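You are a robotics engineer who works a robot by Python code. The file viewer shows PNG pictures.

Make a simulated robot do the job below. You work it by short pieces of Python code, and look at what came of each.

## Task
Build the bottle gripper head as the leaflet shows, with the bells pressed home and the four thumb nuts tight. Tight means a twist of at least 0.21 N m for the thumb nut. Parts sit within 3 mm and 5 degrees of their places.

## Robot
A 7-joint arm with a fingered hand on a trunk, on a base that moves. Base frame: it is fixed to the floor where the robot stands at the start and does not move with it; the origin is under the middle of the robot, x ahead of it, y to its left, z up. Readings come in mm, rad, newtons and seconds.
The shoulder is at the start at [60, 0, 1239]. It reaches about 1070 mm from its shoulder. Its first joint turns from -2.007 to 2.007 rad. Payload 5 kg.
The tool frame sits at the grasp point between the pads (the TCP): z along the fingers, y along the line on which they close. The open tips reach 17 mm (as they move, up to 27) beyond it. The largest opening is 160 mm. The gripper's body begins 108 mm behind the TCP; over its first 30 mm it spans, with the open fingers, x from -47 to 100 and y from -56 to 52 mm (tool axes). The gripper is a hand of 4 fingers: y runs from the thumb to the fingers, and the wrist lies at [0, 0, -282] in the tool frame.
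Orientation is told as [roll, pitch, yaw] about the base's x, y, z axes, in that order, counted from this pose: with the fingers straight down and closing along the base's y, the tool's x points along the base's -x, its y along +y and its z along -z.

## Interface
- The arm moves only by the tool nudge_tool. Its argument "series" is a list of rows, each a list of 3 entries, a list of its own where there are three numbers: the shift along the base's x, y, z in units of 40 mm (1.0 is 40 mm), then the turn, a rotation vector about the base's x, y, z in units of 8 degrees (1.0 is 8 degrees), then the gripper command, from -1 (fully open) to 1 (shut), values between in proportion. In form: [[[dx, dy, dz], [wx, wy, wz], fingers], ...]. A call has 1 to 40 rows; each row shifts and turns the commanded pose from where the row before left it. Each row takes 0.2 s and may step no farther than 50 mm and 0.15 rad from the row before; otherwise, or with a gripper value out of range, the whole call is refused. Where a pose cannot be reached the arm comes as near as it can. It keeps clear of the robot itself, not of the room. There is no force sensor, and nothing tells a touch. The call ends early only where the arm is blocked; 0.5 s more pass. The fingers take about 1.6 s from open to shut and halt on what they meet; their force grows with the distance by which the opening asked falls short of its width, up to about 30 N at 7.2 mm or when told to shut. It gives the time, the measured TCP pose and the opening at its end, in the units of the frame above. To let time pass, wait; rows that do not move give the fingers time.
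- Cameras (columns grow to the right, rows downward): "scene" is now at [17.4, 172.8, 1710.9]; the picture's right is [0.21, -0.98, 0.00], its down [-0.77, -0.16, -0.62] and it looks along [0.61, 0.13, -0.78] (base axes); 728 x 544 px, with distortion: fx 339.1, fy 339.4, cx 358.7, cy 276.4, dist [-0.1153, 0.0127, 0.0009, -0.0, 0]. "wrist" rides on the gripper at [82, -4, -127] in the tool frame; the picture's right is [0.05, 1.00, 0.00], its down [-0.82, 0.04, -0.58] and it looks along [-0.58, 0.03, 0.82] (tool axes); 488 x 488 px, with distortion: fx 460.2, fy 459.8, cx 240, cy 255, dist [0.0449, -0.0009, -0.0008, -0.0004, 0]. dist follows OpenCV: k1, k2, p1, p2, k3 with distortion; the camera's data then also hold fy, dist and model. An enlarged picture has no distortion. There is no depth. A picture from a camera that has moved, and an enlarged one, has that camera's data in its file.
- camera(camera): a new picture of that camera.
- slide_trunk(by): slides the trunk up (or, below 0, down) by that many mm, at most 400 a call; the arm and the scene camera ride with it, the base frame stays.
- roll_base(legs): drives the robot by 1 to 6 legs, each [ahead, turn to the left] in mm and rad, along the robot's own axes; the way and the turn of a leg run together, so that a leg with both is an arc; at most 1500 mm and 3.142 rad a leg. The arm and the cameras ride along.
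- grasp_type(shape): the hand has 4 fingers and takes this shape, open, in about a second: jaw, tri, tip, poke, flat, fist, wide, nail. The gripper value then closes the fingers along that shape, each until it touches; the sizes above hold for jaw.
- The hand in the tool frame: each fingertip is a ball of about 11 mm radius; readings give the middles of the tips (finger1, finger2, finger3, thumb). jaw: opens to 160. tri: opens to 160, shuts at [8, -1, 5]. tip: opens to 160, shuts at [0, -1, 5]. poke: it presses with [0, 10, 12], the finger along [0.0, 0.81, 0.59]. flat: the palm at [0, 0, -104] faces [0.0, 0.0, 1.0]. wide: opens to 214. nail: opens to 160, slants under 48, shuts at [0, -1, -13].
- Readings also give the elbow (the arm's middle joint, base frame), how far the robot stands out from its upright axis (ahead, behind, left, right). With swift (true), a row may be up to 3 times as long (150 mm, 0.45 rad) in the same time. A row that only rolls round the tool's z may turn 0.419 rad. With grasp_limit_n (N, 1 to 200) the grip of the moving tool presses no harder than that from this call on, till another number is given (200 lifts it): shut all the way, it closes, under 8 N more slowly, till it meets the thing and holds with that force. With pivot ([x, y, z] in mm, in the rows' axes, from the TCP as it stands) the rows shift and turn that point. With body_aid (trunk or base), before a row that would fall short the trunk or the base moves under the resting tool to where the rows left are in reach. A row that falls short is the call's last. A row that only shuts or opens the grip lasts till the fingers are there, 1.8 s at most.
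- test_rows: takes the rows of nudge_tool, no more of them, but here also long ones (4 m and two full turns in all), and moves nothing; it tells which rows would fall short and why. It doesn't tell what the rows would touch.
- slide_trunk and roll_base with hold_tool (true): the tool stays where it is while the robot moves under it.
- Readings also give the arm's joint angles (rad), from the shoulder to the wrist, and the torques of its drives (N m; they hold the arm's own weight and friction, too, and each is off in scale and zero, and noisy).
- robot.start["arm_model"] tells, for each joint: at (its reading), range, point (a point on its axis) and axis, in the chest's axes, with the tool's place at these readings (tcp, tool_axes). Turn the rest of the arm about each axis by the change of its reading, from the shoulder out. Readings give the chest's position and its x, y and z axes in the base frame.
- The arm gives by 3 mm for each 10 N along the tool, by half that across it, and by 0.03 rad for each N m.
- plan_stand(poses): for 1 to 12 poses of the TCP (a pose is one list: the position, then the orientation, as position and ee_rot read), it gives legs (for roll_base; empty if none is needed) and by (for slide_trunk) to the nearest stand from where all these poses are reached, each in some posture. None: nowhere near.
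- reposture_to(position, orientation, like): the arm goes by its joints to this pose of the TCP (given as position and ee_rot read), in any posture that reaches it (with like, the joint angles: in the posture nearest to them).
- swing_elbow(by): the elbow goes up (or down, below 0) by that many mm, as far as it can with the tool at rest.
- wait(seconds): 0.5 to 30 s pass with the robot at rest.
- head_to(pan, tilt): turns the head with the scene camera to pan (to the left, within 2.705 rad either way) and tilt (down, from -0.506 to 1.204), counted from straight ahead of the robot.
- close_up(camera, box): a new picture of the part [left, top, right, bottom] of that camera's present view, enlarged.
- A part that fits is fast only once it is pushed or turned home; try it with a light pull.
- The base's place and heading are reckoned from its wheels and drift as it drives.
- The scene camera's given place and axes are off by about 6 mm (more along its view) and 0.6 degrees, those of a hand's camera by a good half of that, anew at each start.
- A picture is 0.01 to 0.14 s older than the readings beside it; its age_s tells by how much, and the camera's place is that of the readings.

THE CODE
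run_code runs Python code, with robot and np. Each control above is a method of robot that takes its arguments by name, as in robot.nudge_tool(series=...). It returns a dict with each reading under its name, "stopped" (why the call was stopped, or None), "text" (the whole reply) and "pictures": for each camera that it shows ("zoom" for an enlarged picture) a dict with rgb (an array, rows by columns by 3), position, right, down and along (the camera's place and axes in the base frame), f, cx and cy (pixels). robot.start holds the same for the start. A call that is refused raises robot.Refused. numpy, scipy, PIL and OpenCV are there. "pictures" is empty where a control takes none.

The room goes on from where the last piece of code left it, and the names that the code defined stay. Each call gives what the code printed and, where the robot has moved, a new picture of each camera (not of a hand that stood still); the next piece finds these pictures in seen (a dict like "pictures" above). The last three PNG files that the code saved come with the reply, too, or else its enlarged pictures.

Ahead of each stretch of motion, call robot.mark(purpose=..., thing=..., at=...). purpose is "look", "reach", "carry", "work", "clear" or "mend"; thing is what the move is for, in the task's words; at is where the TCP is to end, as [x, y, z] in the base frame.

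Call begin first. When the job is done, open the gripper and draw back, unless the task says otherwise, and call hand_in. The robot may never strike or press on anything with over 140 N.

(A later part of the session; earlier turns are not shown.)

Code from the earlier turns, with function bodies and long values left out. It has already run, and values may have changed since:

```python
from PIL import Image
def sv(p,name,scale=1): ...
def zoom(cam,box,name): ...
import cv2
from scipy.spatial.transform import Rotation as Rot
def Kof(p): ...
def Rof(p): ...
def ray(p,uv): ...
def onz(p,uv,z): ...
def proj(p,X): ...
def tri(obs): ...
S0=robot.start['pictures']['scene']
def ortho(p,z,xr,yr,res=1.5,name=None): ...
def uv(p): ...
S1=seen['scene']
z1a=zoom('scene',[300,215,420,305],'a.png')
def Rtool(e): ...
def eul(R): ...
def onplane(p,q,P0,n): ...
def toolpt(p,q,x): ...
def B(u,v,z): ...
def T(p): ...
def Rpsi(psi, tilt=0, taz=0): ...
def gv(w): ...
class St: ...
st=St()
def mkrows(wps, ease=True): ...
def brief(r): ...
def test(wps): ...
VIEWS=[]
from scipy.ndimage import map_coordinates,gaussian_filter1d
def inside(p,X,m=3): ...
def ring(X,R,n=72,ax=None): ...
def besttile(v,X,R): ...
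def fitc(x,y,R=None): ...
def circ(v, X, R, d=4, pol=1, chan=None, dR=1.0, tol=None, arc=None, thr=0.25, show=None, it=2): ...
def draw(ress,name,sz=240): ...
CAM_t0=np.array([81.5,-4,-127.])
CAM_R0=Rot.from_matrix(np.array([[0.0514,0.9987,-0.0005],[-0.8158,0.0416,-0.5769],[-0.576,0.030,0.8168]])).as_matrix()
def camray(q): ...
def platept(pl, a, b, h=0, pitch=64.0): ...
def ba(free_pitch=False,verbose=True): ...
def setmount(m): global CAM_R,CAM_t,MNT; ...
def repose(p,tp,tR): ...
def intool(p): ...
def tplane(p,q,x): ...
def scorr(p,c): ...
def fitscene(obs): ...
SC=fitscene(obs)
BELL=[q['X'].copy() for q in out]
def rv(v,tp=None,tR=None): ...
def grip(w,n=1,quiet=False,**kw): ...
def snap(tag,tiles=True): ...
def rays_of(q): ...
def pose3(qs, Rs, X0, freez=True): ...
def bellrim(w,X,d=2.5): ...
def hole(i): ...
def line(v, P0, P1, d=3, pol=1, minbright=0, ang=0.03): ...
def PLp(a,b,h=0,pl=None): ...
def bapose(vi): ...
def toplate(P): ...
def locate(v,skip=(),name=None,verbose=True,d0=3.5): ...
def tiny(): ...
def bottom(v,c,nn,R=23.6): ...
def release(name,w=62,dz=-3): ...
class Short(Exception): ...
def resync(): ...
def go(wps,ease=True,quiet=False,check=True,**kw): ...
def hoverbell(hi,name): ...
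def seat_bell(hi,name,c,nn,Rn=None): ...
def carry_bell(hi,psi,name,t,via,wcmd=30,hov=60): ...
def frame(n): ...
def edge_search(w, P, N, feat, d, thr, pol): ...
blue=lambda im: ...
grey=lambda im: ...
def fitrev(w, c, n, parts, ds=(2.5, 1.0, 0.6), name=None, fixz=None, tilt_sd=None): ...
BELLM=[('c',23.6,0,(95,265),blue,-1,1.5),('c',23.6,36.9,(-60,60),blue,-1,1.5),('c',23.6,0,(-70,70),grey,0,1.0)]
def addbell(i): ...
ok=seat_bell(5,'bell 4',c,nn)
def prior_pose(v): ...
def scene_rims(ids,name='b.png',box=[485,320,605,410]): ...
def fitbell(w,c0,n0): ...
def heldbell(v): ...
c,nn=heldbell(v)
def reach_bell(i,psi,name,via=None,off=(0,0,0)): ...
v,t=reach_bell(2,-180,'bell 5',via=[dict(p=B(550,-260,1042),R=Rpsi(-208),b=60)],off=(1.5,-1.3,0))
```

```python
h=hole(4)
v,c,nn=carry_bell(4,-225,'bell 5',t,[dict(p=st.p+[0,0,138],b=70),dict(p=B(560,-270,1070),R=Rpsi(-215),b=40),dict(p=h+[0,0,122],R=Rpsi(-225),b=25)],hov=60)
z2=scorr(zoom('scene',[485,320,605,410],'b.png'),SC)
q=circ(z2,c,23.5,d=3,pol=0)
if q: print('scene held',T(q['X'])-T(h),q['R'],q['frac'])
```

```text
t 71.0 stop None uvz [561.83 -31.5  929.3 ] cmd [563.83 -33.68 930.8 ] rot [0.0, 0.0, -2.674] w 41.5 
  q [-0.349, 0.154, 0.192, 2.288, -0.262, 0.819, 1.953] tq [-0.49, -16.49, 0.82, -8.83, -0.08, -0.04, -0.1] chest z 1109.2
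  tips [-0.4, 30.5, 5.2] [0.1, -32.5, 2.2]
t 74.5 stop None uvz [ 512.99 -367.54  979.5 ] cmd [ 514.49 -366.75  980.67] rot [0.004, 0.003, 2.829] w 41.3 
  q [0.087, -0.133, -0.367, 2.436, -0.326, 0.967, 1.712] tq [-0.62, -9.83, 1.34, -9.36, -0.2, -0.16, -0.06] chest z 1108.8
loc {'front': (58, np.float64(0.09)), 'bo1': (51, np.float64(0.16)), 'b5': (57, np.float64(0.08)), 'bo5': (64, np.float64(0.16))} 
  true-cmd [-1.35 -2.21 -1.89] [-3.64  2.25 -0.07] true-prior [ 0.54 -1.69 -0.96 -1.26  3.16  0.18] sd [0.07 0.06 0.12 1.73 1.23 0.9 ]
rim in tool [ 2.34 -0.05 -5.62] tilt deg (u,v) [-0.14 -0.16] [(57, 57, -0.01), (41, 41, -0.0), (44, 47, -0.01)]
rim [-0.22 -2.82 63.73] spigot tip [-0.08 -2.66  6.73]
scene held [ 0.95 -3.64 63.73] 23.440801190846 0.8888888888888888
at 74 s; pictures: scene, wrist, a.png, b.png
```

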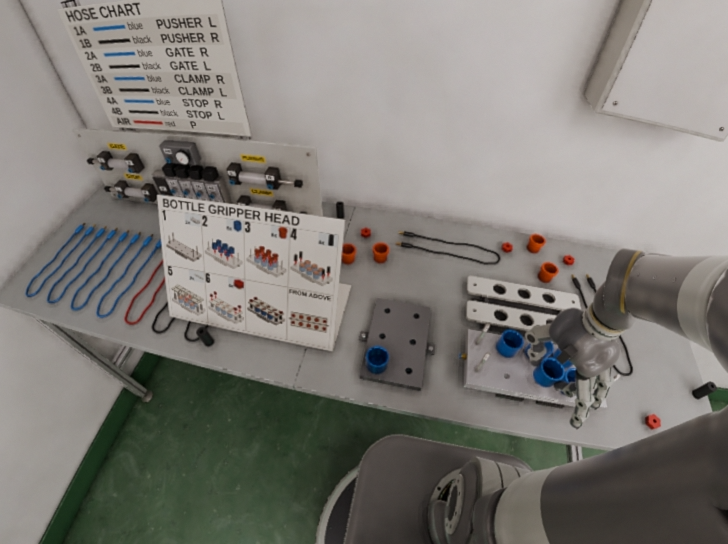

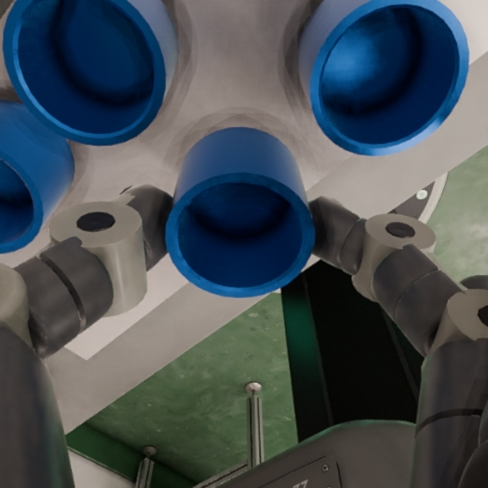

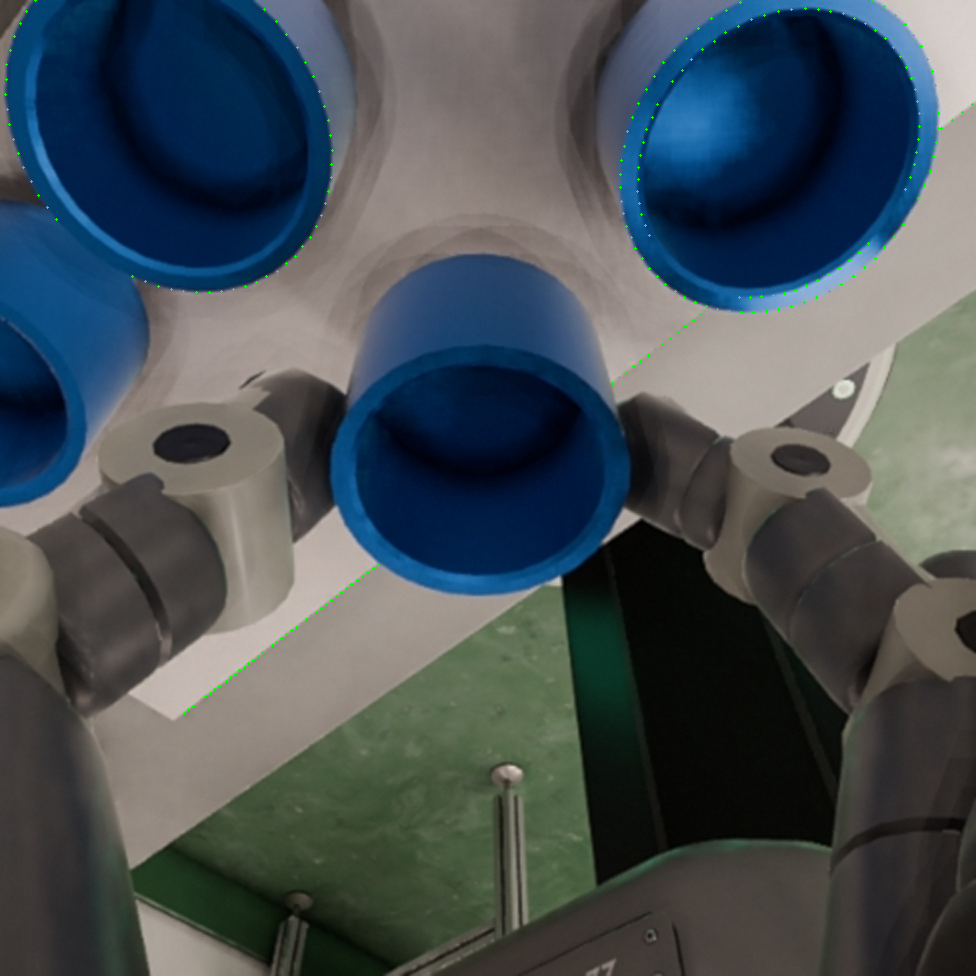

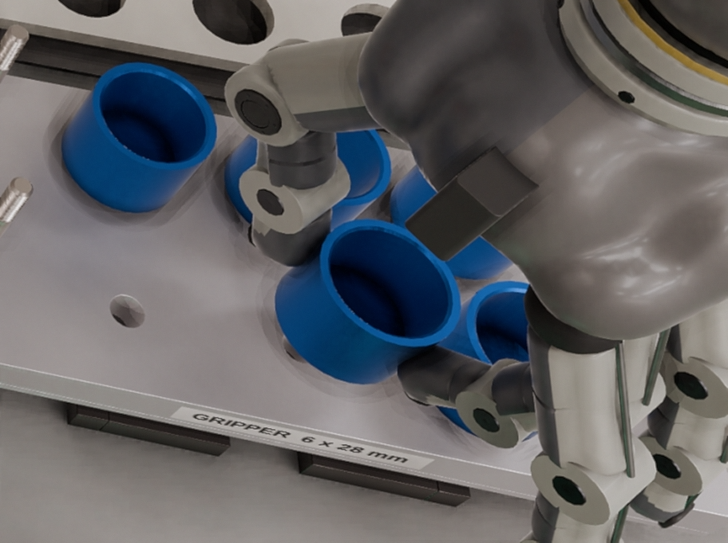

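```python
def seat_bell(hi,name,c,nn):
    h=hole(hi);e=h-(c-57*nn);e[2]=0;e2=h-c;e2[2]=0;dz=c[2]-h[2]-39.4;p0=st.p.copy()
    robot.mark(purpose='work',thing='press '+name+' home',at=(h+[0,0,33]).tolist())
    r=go([dict(p=p0+e+[0,0,-2],v=2.5),dict(p=p0+e+[0,0,-dz+8],v=6),dict(p=p0+e2+[0,0,-dz],v=5),dict(p=p0+e2+[0,0,-dz-10],v=4)],ease=False)
    v=snap(name+' press');locate(v,skip=['h%d'%hi]);c,nn=heldbell(v);d=T(c)-T(h);print('rim',d);scene_rims([hi])
    if abs(d[2]-39.4)>1.1 or np.hypot(*d[:2])>1.8: print('NOT HOME');return False
    r=go([dict(p=st.p+[0,0,13.5],v=8)])
    v=snap(name+' pull');locate(v,skip=['h%d'%hi]);c,nn=heldbell(v);d2=T(c)-T(h);print('rim',d2);scene_rims([0,hi])
    ok=d2[2]-d[2]<0.9
    if ok: addbell(hi)
    return ok
ok=seat_bell(4,'bell 5',c,nn);print(ok)
```

```text
t 76.3 stop None uvz [ 513.4  -361.69  952.8 ] cmd [ 514.71 -363.93  946.33] rot [0.006, 0.005, 2.826] w 42.4 
  q [0.084, -0.072, -0.365, 2.47, -0.274, 0.859, 1.74] tq [-1.64, -3.5, 1.52, -5.09, 0.75, -1.19, -0.09] chest z 1109.0
loc {'front': (55, np.float64(0.11)), 'bo1': (38, np.float64(0.12)), 'b5': (48, np.float64(0.07)), 'bo5': (44, np.float64(0.16))} 
  true-cmd [-0.94 -0.82  5.81] [-8.6  -0.21 -1.46] true-prior [ 0.87 -1.52 -0.35 -1.4   3.51  0.63] sd [0.08 0.06 0.16 1.86 1.17 1.  ]
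rim in tool [ 2.3   1.17 -7.38] tilt deg (u,v) [-0.04  0.19] [(57, 57, -0.02), (41, 41, 0.0), (45, 47, -0.0)]
rim [-0.48  0.6  38.88]
scene rim 4 [ 0.85 -0.13 39.5 ] 23.44 0.85
t 77.0 stop None uvz [ 513.57 -362.89  954.2 ] cmd [ 514.71 -363.93  959.83] rot [0.007, 0.0, 2.83] w 41.5 
  q [0.084, -0.082, -0.361, 2.466, -0.284, 0.878, 1.737] tq [-1.29, -12.73, 1.62, -11.74, 0.68, -0.15, -0.22] chest z 1108.9
loc {'front': (56, np.float64(0.11)), 'bo1': (39, np.float64(0.13)), 'b5': (49, np.float64(0.06)), 'bo5': (46, np.float64(0.17))} 
  true-cmd [-1.17 -1.12 -5.1 ] [-8.92  4.38  0.35] true-prior [-0.01 -2.05 -0.15 -1.74  1.85 -0.23] sd [0.08 0.06 0.16 1.85 1.17 0.99]
rim in tool [ 2.58  0.91 -5.37] tilt deg (u,v) [ 0.16 -0.21] [(57, 57, -0.0), (41, 41, 0.01), (45, 47, -0.0)]
rim [-0.31  0.27 39.44]
scene rim 0 [ 1.58 -0.02 39.5 ] 23.39 0.6
scene rim 4 [ 1.15 -0.73 39.5 ] 23.4 0.85
True
at 77 s; pictures: scene, wrist, b.png
```

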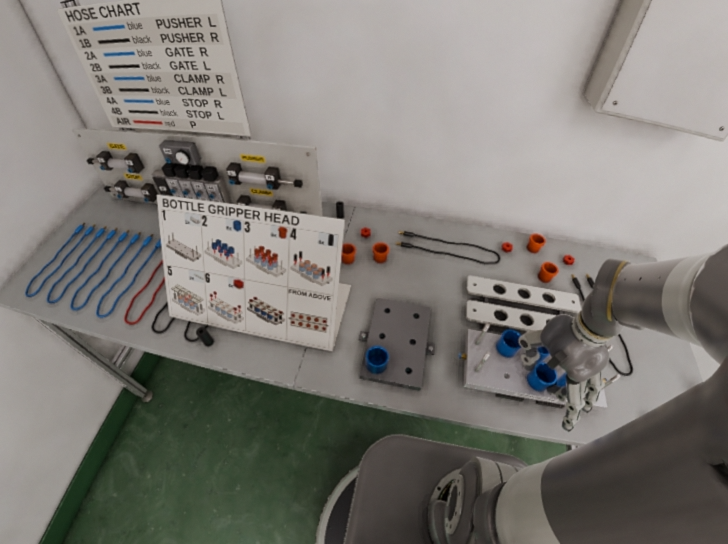

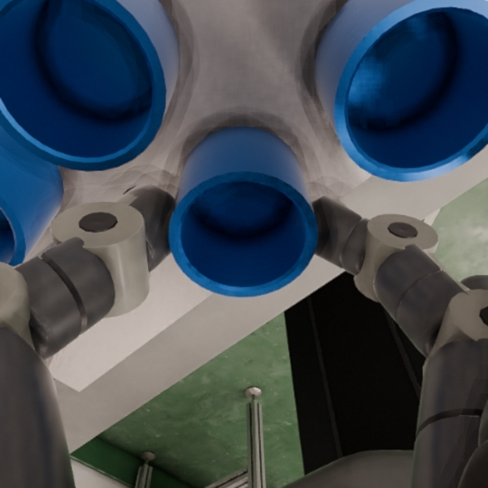

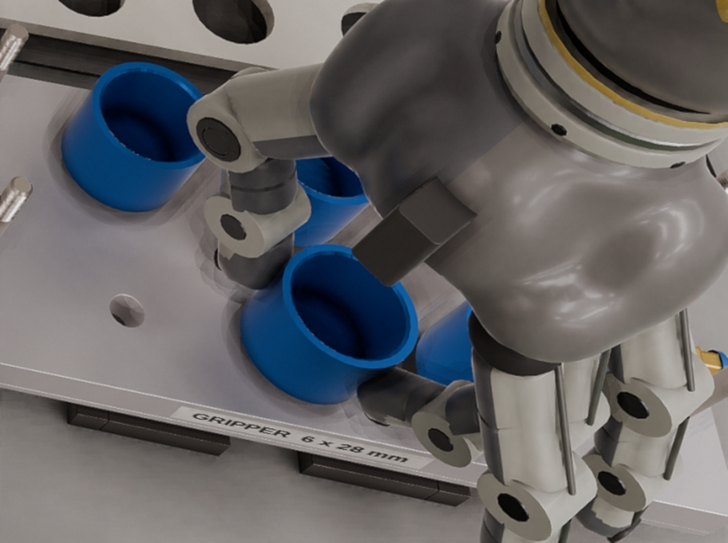

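```python
zz=scorr(zoom('scene',[485,320,605,410],'b.png'),SC);Pt,Rt=VIEWS[-1]['true']
for n,q,x in [('th pip',(215,138),-17),('th dip',(234,226),-13),('th base',(330,110),0),('f2 dip',(439,439),-12),('f3 pip',(512,507),-43),('f1 pip',(632,405),17),('f1 dip',(611,482),18),('f3 base',(515,340),-30)]: print(n,toolpt(zz,q,x))
release('bell 5')
v,t=reach_bell(4,-180,'bell 6',via=[dict(p=B(540,-260,1040),R=Rpsi(-210),b=60)],off=(2.7,-0.8,0))
```

```text
th pip [-17.   -64.58 -49.76]
th dip [-13.   -41.54 -13.99]
th base [ -0.   -46.04 -83.36]
f2 dip [-12.    48.66  -8.72]
f3 pip [-43.    71.93 -54.6 ]
f1 pip [ 17.    72.41 -56.1 ]
f1 dip [ 18.    87.78 -18.27]
f3 base [-30.    37.53 -99.02]
released 53.4 77.9
t 81.5 stop None uvz [493.22 -32.56 931.2 ] cmd [495.05 -34.02 930.8 ] rot [0.0, 0.001, -2.669] w 63.4 
  q [-0.382, 0.017, 0.26, 2.447, -0.209, 0.785, 2.028] tq [-0.47, -12.45, 0.07, -8.56, 0.03, -0.12, -0.08] chest z 1108.1
bell in tool [ 0.36 -0.74 -3.03] [(57, 57, -0.0), (34, 34, 0.01), (45, 47, -0.01)]
at 81 s; pictures: scene, wrist, b.png
```

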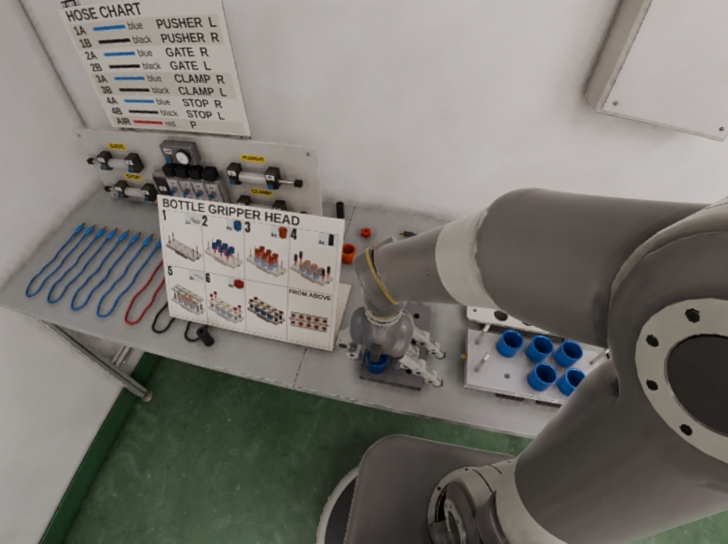

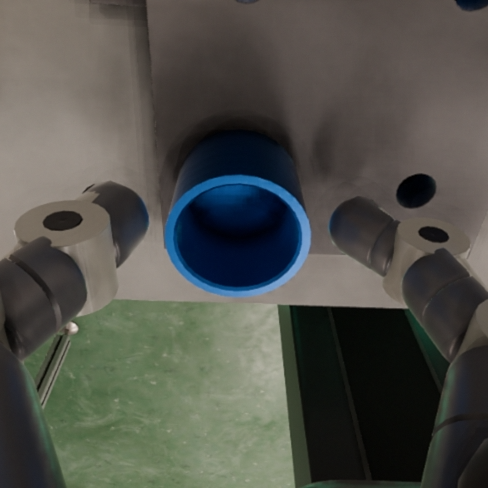

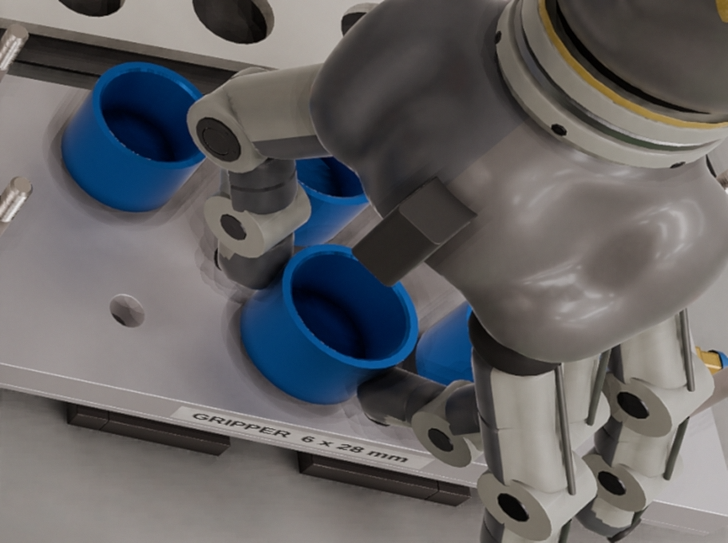

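```python
h=hole(3)
v,c,nn=carry_bell(3,-225,'bell 6',t,[dict(p=st.p+[0,0,75],b=40),dict(p=B(535,-150,1068),R=Rpsi(-200),b=40),dict(p=B(535,-275,1068),R=Rpsi(-222),b=25),dict(p=h+B(0.5,1.5,112),R=Rpsi(-225),b=20)],hov=61)
z2=scorr(zoom('scene',[465,320,585,410],'b.png'),SC)
q=circ(z2,c,23.5,d=3,pol=0)
if q: print('scene held',T(q['X'])-T(h),q['R'],q['frac'])
```

```text
t 82.8 stop None uvz [493.4 -32.2 930.3] cmd [495.05 -34.02 930.8 ] rot [0.0, 0.001, -2.67] w 42.1 
  q [-0.38, 0.019, 0.258, 2.447, -0.209, 0.784, 2.03] tq [-0.59, -12.57, 0.34, -8.67, -0.09, 0.0, -0.1] chest z 1108.1
  tips [0.2, 30.1, 6.5] [-0.3, -31.5, 2.7]
t 85.8 stop None uvz [ 513.97 -300.87  981.6 ] cmd [ 514.26 -303.29  981.67] rot [-0.001, 0.003, 2.835] w 41.7 
  q [0.014, -0.197, -0.234, 2.491, -0.321, 0.981, 1.906] tq [-0.37, -8.62, 1.21, -9.65, -0.19, -0.13, -0.08] chest z 1108.0
loc {'left': (16, np.float64(0.05)), 'front': (24, np.float64(0.1)), 'b4': (57, np.float64(0.13)), 'bo4': (62, np.float64(0.12))} 
  true-cmd [-0.56  1.16 -0.37] [-0.43  0.62  5.25] true-prior [-0.38 -0.64 -0.06 -1.18  2.84  2.03] sd [0.08 0.08 0.13 1.08 1.07 0.77]
rim in tool [ 1.37  0.37 -4.12] tilt deg (u,v) [-0.6  -0.26] [(57, 57, -0.01), (41, 41, 0.01), (45, 47, -0.0)]
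rim [ 0.11  0.4  64.75] spigot tip [0.71 0.66 7.75]
scene held [ 1.34 -0.54 64.75] 23.482789167732204 0.7777777777777778
at 86 s; pictures: scene, wrist, a.png, b.png
```

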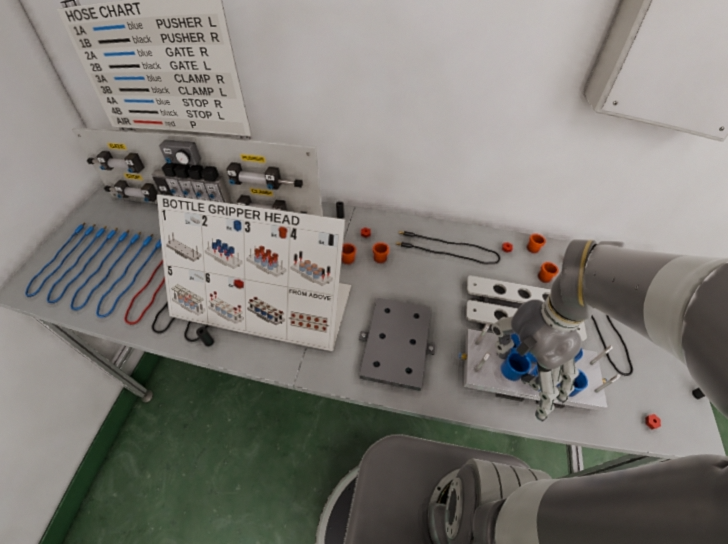

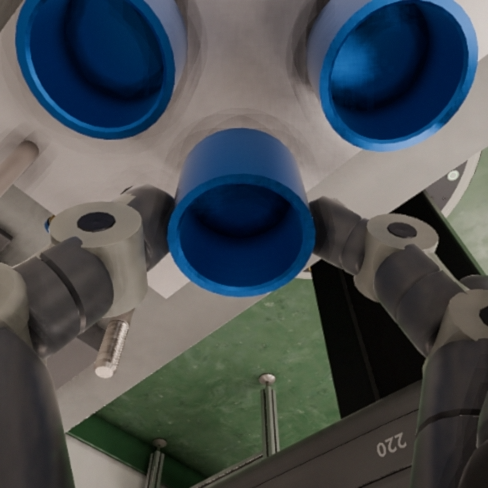

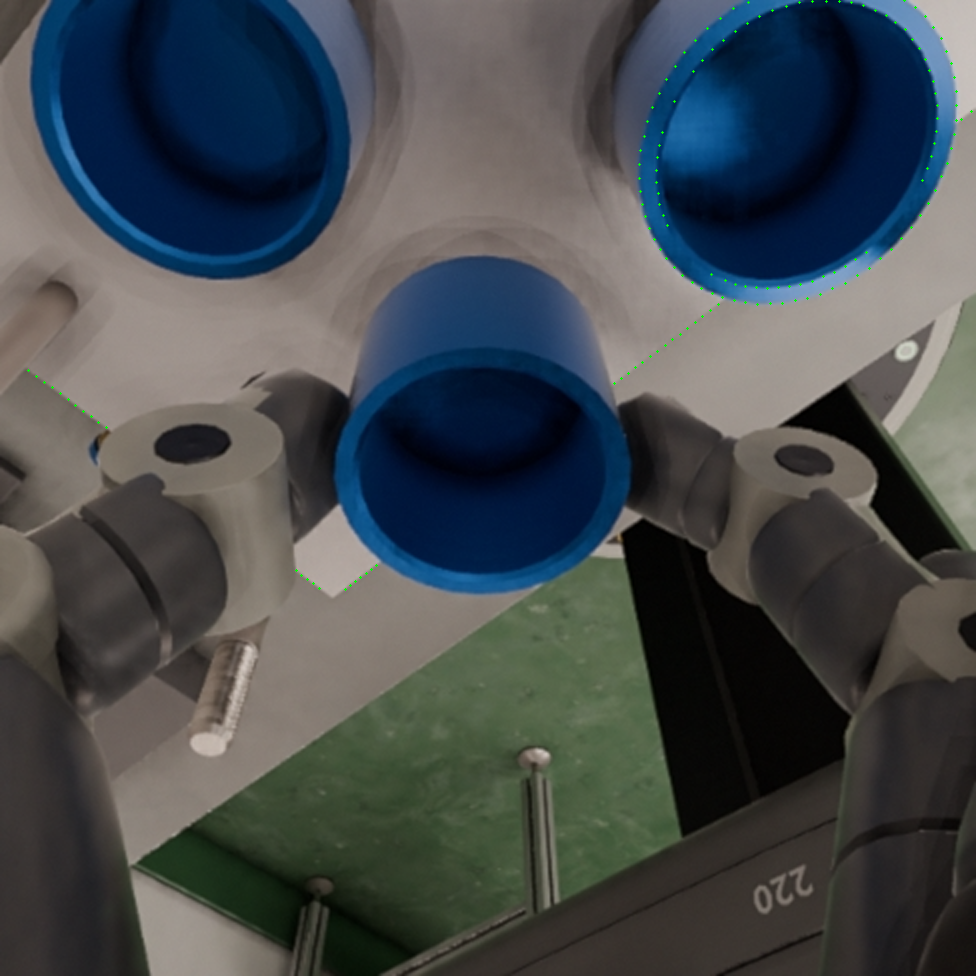

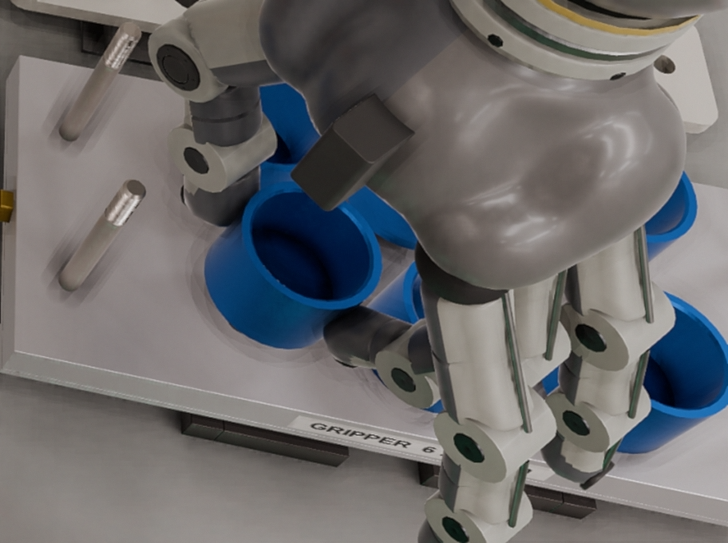

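```python
w=rv(v,*v['true'])
for i in (0,4):
    c_,n_,info=fitrev(w,hole(i)+[0,0,39.4],[0,0,1.],[BELLM[0],BELLM[2]],ds=(2,1,.7),tilt_sd=0.005);print(i,T(c_)-T(hole(i)),np.degrees(uv(n_)),info)
ok=seat_bell(3,'bell 6',c,nn);print(ok)
```

```text
0 [ 0.4   1.14 38.08] [ 0.07 -0.01] [(56, 56, -0.0), (26, 26, -0.0)]
4 [-0.33 -0.04 38.85] [ 0.49 -0.31] [(57, 57, 0.0), (29, 30, -0.0)]
t 87.9 stop None uvz [ 512.1  -300.13  954.8 ] cmd [ 514.15 -303.69  946.32] rot [-0.005, 0.007, 2.831] w 43.2 
  q [0.016, -0.133, -0.239, 2.525, -0.272, 0.862, 1.925] tq [0.7, -1.04, -1.27, -4.77, -1.48, -1.4, -0.08] chest z 1108.6
loc {'left': (16, np.float64(0.04)), 'front': (23, np.float64(0.13)), 'b4': (43, np.float64(0.13)), 'bo4': (52, np.float64(0.11))} 
  true-cmd [-0.85  1.61  7.34] [ 2.55 -4.68  3.06] true-prior [ 0.57 -1.29 -1.05  0.15  2.08  1.44] sd [0.08 0.05 0.14 1.02 1.05 0.7 ]
rim in tool [ 1.23  0.35 -6.11] tilt deg (u,v) [-0.06  0.07] [(57, 57, -0.01), (41, 41, 0.01), (44, 47, -0.0)]
rim [-0.41  0.56 39.1 ]
scene rim 3 [ 0.91 -0.25 39.5 ] 23.41 0.74
t 88.6 stop None uvz [ 513.97 -300.87  956.6 ] cmd [ 514.15 -303.69  959.82] rot [0.003, 0.0, 2.832] w 42.6 
  q [0.017, -0.138, -0.236, 2.519, -0.283, 0.887, 1.922] tq [0.2, -10.74, -0.77, -11.82, -0.82, -0.61, -0.13] chest z 1107.9
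loc {'left': (16, np.float64(0.03)), 'front': (23, np.float64(0.12)), 'b4': (45, np.float64(0.13)), 'bo4': (55, np.float64(0.11))} 
  true-cmd [-0.72  0.88 -3.75] [-2.74  4.21  2.7 ] true-prior [ 0.44 -1.46 -0.83  0.11  1.96  0.45] sd [0.08 0.05 0.14 1.01 1.04 0.7 ]
rim in tool [ 1.62  0.14 -4.16] tilt deg (u,v) [ 0.72 -0.98] [(57, 57, -0.01), (41, 41, 0.01), (43, 47, 0.0)]
rim [ 0.19 -0.29 39.56]
scene rim 0 [ 3.12 -1.99 39.5 ] 22.66 0.5
scene rim 3 [ 1.83 -1.33 39.5 ] 23.28 0.73
True
at 89 s; pictures: scene, wrist, b.png
```

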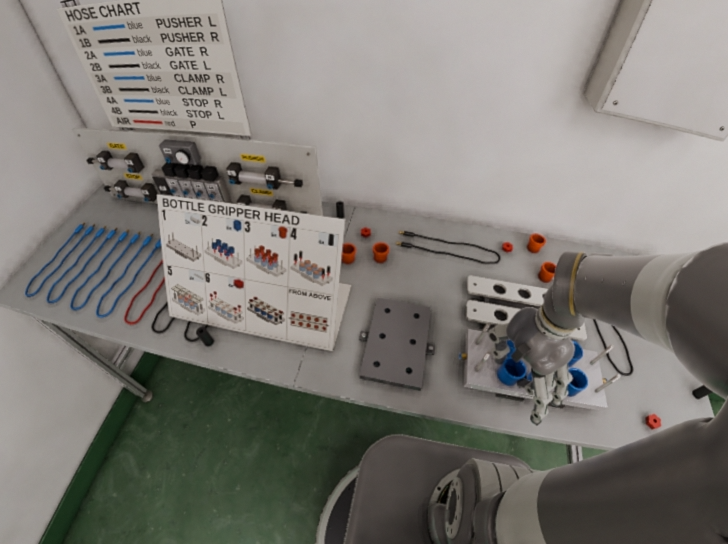

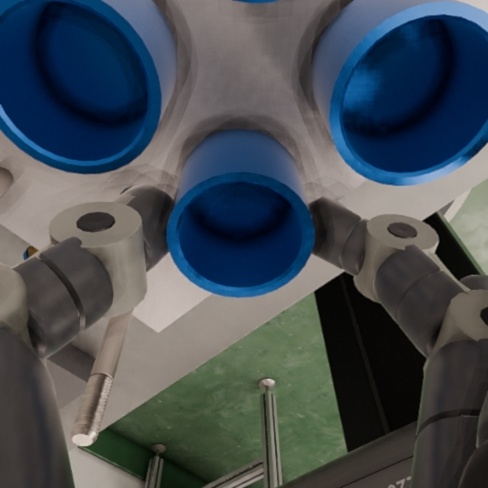

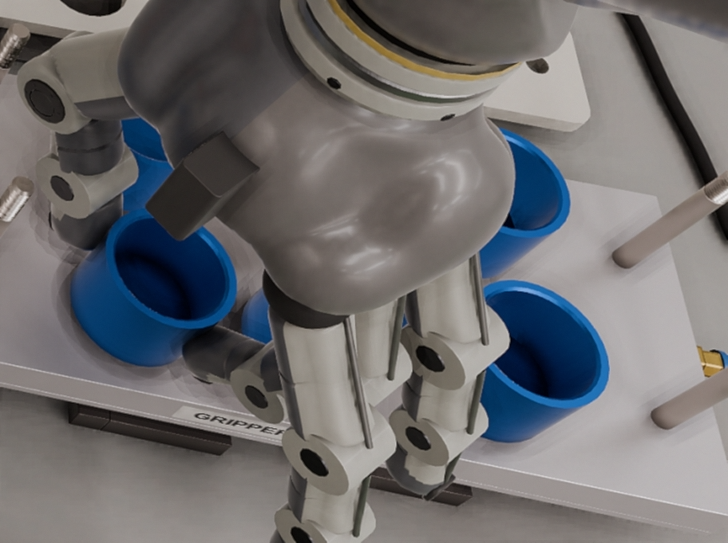

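```python
orange=lambda im:im[...,0]-im[...,2]
w0=rv(VIEWS[0],*bapose(0));w1=rv(VIEWS[1],*bapose(1));S1c=scorr(S1,SC)
zA=scorr(zoom('scene',[490,215,610,305],'b.png'),SC);zB=scorr(zoom('scene',[310,190,430,280],'c.png'),SC)
for nm,q0,q1,qs in [('i3',(335,316),(441,351),(530,297)),('i2',(337,379),None,(520.5,268)),('i4',(122,334),(272,467),(608,300)),('n2',(263,343),(405,402),(548.5,287)),('n1',(399,352),None,(493.5,274))]:
    ob=[(w0['full'],q0),(S1c,qs)]+([(w1['full'],q1)] if q1 else []);X,e=tri(ob);print(nm,T(X),e)
p=w0['tiles'][7];sv(p,'a.png',2)
```

```text
i3 [ 848.34 -433.53  913.6 ] [0.86, 1.73, 1.66]
i2 [ 956.53 -410.46  914.74] [0.95, 0.95]
i4 [ 890.73 -681.9   917.51] [1.08, 2.31, 1.33]
n2 [ 922.1  -509.34  891.24] [0.74, 3.3, 2.66]
n1 [ 928.64 -330.17  891.38] [1.45, 1.45]
at 89 s; pictures: b.png, c.png, a.png
```

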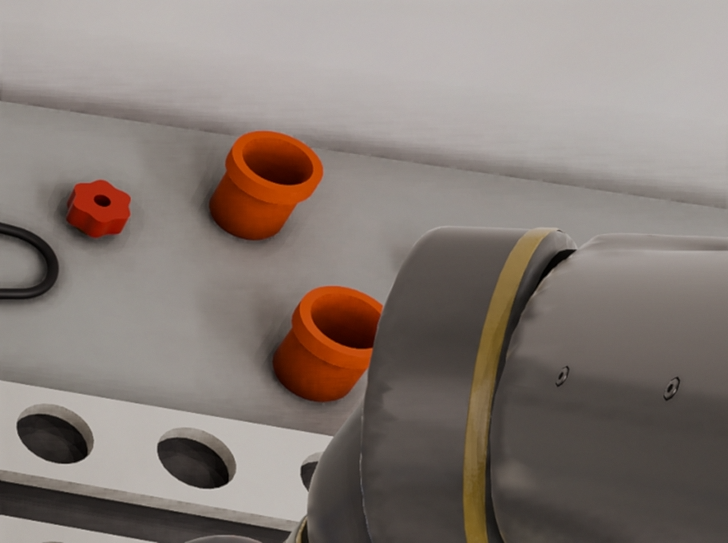

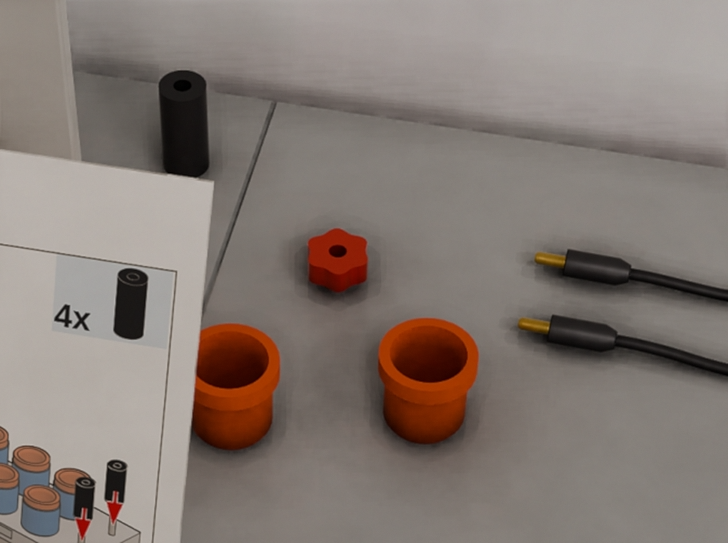

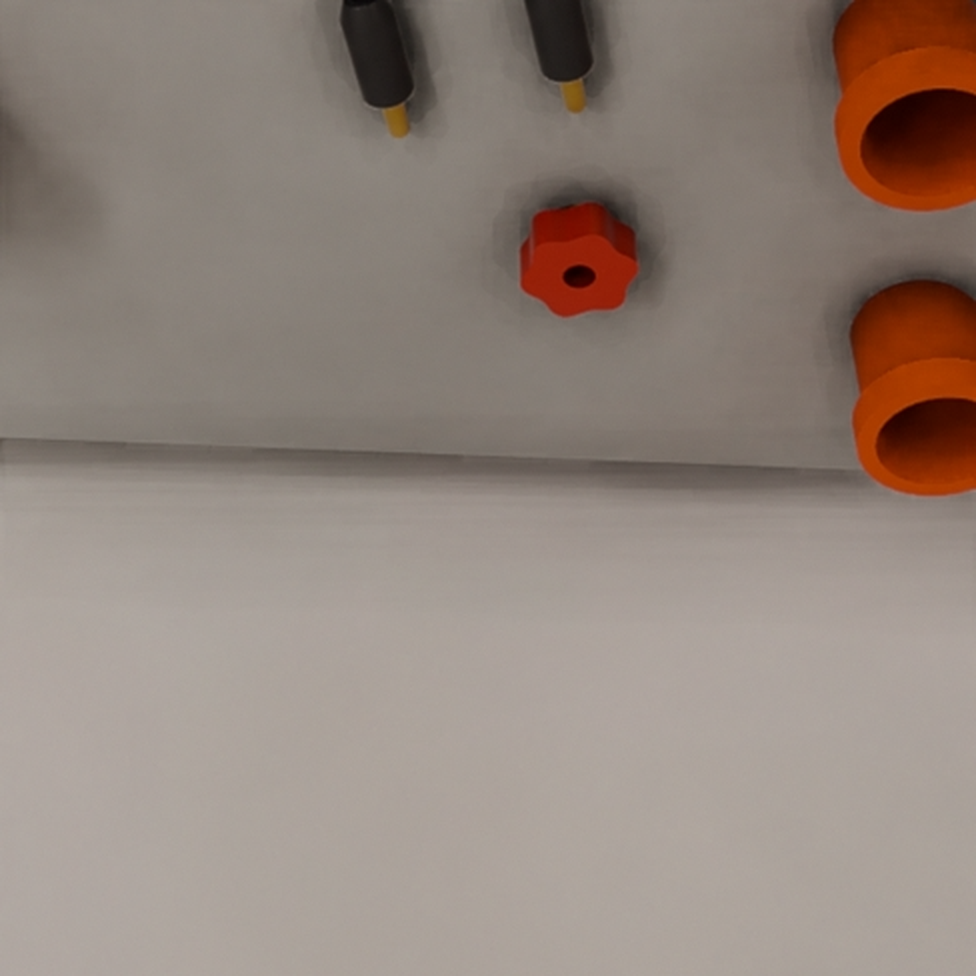

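```python
out=[];INS={}
def inner(w,X,d=5): return circ(w,X,16,d=d,pol=1,chan=[1,0,0],dR=1.5)
for nm,X,ws in [('i3',B(848,-433,915),(w0,w1,zA)),('i2',B(956,-410,915),(w0,zA)),('i4',B(890,-681,916),(w0,w1))]:
    qs=[inner(w,X) for w in ws];out+=qs;qs=[q for q in qs if q and q['frac']>.5];Y,e=tri([(q['p'],q['uv']) for q in qs]);INS[nm]=Y;print(nm,T(Y),e,[(round(q['R'],2),round(q['frac'],2)) for q in qs])
q=circ(w0,INS['i3'],22,d=3,pol=-1,chan=[1,0,-1],dR=2);out.append(q);print('flange',T(q['X']),q['R'],q['frac'])
zi=INS['i3'][2]
for nm,q0 in [('i1',(429,353)),('i5',(231,358))]:
    q=inner(zB,onz(zB,q0,zi));out.append(q);INS[nm]=q['X'];print(nm,T(q['X']),q['R'],q['frac'])
draw(out,'a.png',200)
S0c=S0
print('cab',[T(tri([(S0,a),(S1,b)])[0]) for a,b in [((462,102),(570,163)),((548,96),(688,186)),((448,90),(562,152))]])
print('leaflet top',[T(tri([(S0,a),(S1,b)])[0]) for a,b in [((324,239),(346,261)),((142,275),(180,237)),((342,345),(335,374)),((186,382),(188,341))]])
print('board',[T(tri([(S0,a),(S1,b)])[0]) for a,b in [((260,189),(322,190)),((143,77),(236,59))]])
print('back edge',T(onz(w0['full'],(36,374),876)),T(onz(w0['full'],(440,389),876)),T(onz(zB,(272,102),876)))
for nm,p,q,z in [('n4',zB,(338,251),892),('s1',zB,(183,86),927),('boardfoot',scorr(z1a,SC),(162,257),876)]: print(nm,T(onz(p,q,z)))
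```

```text
i3 [ 846.99 -433.8   916.98] [0.02, 0.09, 0.09] [(np.float64(17.42), 0.78), (np.float64(17.47), 0.78), (np.float64(17.31), 0.74)]
i2 [ 952.69 -411.76  917.01] [0.09, 0.09] [(np.float64(17.42), 0.74), (np.float64(17.35), 0.76)]
i4 [ 892.41 -683.7   917.08] [0.13, 0.13] [(np.float64(17.35), 0.78), (np.float64(17.4), 0.83)]
flange [ 846.74 -433.88  916.98] 22.416611812842987 0.5972222222222222
i1 [808.62  19.08 916.98] 17.328048497696315 0.8402777777777778
i5 [784.48 104.76 916.98] 17.33267583366389 0.6597222222222222
cab [array([ 938.98, -385.25, 1298.29]), array([ 908.76, -653.84, 1316.04]), array([1007.14, -378.67, 1296.24])]
leaflet top [array([ 663.32,   78.1 , 1139.66]), array([ 651.13,  493.92, 1147.06]), array([510.79,  78.22, 875.7 ]), array([491.59, 484.25, 909.31])]
board [array([ 915.54,  211.71, 1126.86]), array([ 945.3 ,  401.56, 1454.26])]
back edge [1020.88 -820.34  876.  ] [1013.58 -243.55  876.  ] [1006.73  138.71  876.  ]
n4 [888.41  77.29 892.  ]
s1 [948.95 170.04 927.  ]
boardfoot [886.68 206.26 876.  ]
at 89 s; pictures: a.png
```

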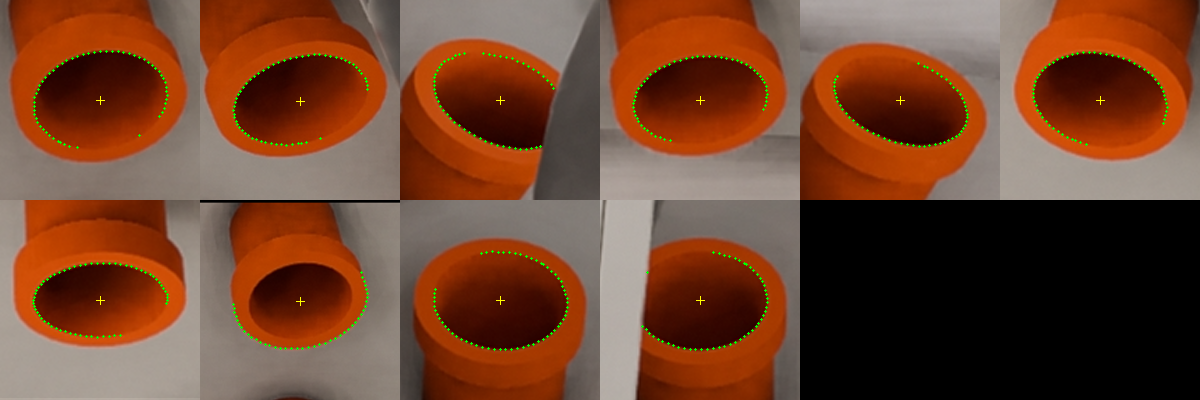

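```python
release('bell 6',w=58)
b=INS['i1'];robot.mark(purpose='reach',thing='insert 1',at=(b+[0,0,2]).tolist());p0=st.p.copy()
r=go([dict(p=p0+[0,0,20],v=16),dict(p=np.r_[p0[:2],1045],b=25),dict(p=np.r_[b[:2],1040],R=Rpsi(-238),w=62)])
v=snap('i1 look');sv(v['full'],'a.png',2)
zoom('scene',[470,320,610,425],'b.png')
```

```text
released 53.8 89.5
t 92.9 stop None uvz [ 809.1    20.13 1039.1 ] cmd [ 808.62   19.08 1040.  ] rot [0.003, 0.006, 2.607] w 60.5 
  q [-0.374, 0.569, 0.037, 1.34, -0.449, 1.466, 2.585] tq [-0.29, -28.95, 0.7, -10.97, 0.0, -0.04, -0.05] chest z 1108.3
at 93 s; pictures: scene, wrist, a.png, b.png
```

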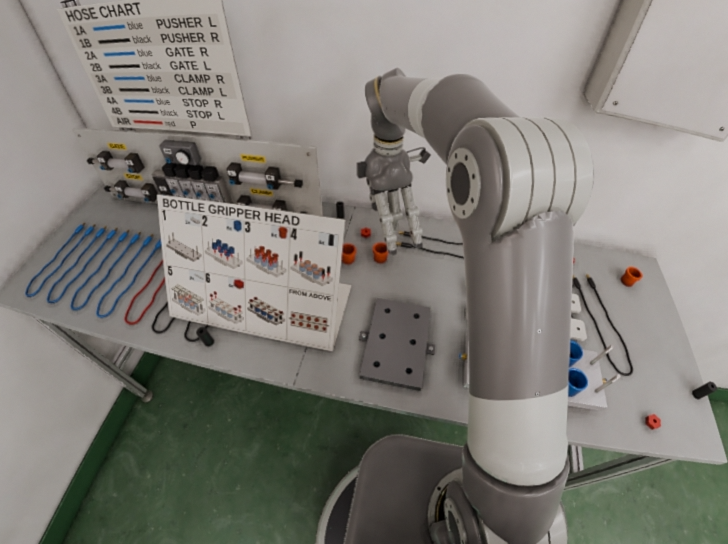

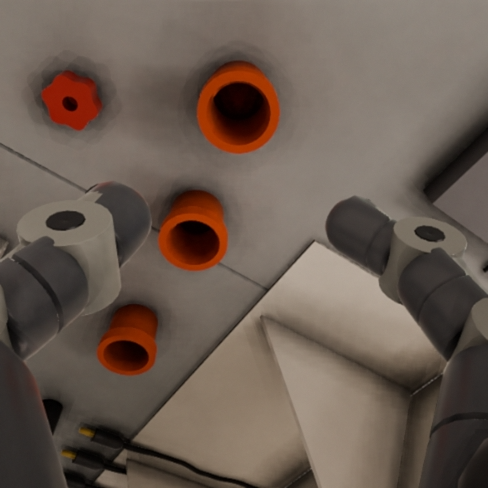

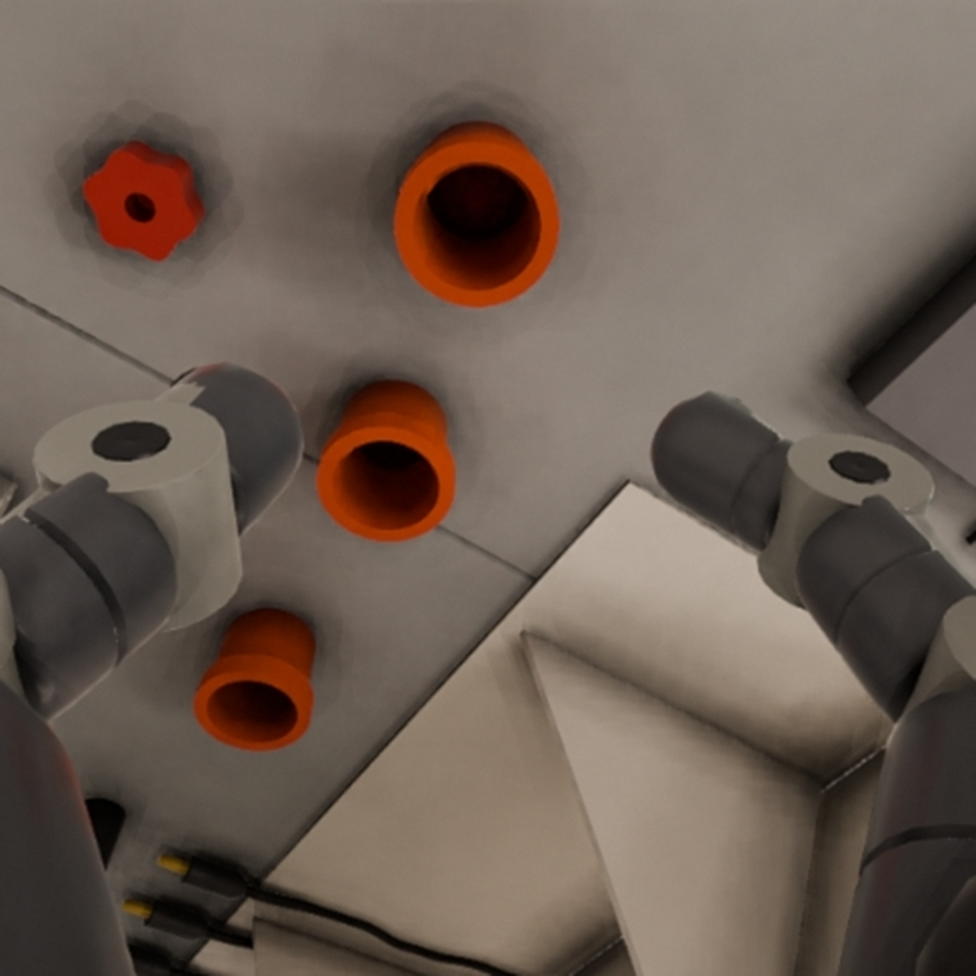

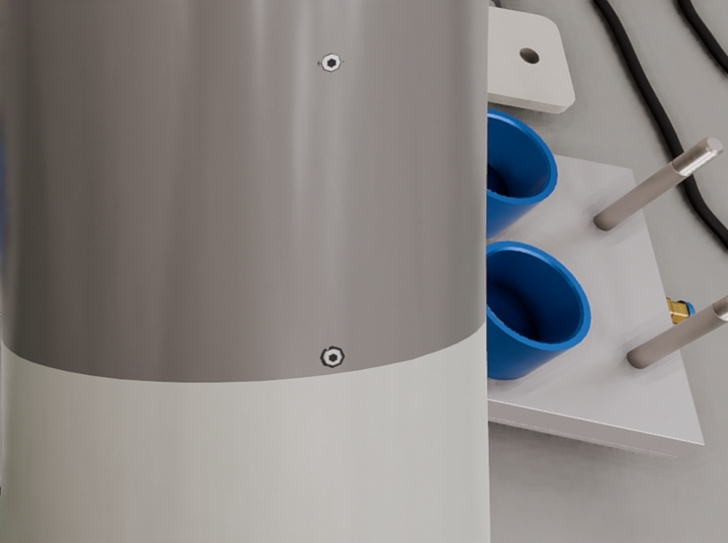

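```python
vl=v;wl=rv(v,*prior_pose(v));out=[]
for nm,q0 in [('i1',(239,113)),('i5',(193,243)),('i6',(126,355))]:
    q=inner(wl,onz(wl['full'],q0,917));out.append(q);print(nm,T(q['X']),q['R'],q['frac'])
    if nm=='i6': INS[nm]=q['X']
print('n4',T(onz(wl['full'],(70,104),892)))
print('spacer foot',T(onz(wl['full'],(50,402),876)),T(onz(wl['full'],(62,406),876)),T(onz(wl['full'],(52,433),926)))
for nm,q in dict(footcorner=(314,240),gusset=(262,316),plug1=(80,431),plug2=(62,453),footedge=(128,443)).items(): print(nm,T(onz(wl['full'],q,879)))
zoom('wrist',[0,340,148,488],'a.png')
# insert profile along the side facing the camera
def profile(w,c,R,hs,feat,az=0):
    o=w['full']['position'];e1=o-c;e1[2]=0;e1/=np.linalg.norm(e1);P=c+R*e1-np.outer(hs,[0,0,1]);p=besttile(w,P[len(P)//2],3);u=proj(p,P);return map_coordinates(feat(p['rgb'].astype(float)),[u[:,1],u[:,0]],order=1)
p=besttile(wl,INS['i6'],30);im=np.ascontiguousarray(cv2.resize(p['rgb'].astype(np.uint8),None,fx=2,fy=2,interpolation=cv2.INTER_CUBIC))
for R,h,col in [(22.4,0,(0,255,0)),(22.4,9,(0,255,255)),(19.2,39,(255,255,0)),(19.2,41,(255,255,255))]:
    for q in proj(p,ring(INS['i6']-[0,0,h],R,48)): cv2.circle(im,(int(q[0]*2+1),int(q[1]*2+1)),1,col,-1)
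u=(proj(p,INS['i6']-[0,0,15])*2).astype(int);Image.fromarray(im).crop((u[0]-230,u[1]-230,u[0]+230,u[1]+230)).resize((920,920)).save('b.png')
```

```text
i1 [810.26  19.38 917.  ] 17.406334656744217 0.7986111111111112
i5 [786.18 105.3  917.  ] 17.37170373876418 0.6736111111111112
i6 [772.82 224.99 917.  ] 17.390711514974384 0.8680555555555556
n4 [889.42  78.42 892.  ]
spacer foot [789.71 369.98 876.  ] [777.67 369.31 876.  ] [783.63 336.56 926.  ]
footcorner [702.96  74.16 879.  ]
gusset [688.92 157.78 879.  ]
plug1 [747.19 392.75 879.  ]
plug2 [746.64 439.4  879.  ]
footedge [696.97 384.01 879.  ]
at 93 s; pictures: a.png, b.png
```

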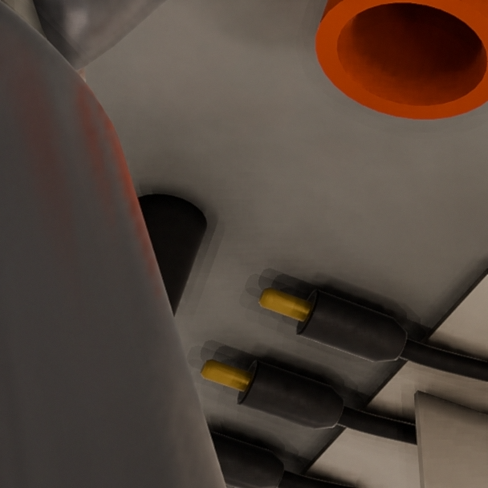

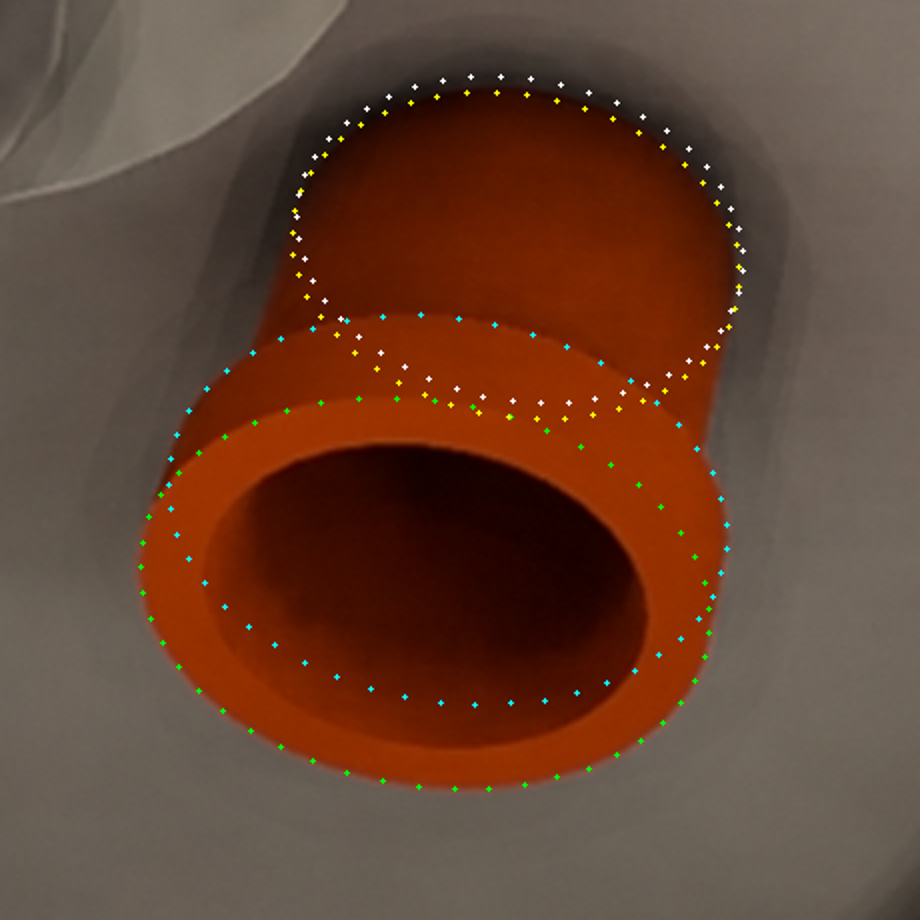

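```python
vb=[x for x in VIEWS if x['tag']=='bell1 held'][0];p=intool(vb['tiles'][4]);im=p['rgb'].astype(float)
sv(dict(rgb=np.clip(im*2.2,0,255)),'a.png',2)
def yplane(p,q,y):
    o,d=ray(p,q);return o+d*(y-o[1])/d[1]
f=intool(vb['full'])
print(yplane(f,(182.3,224.8),-19.7),yplane(f,(295,223.4),19.7))
```

```text
[ -0.81 -19.7    7.84] [-1.4 19.7 13.1]
at 93 s; pictures: a.png
```

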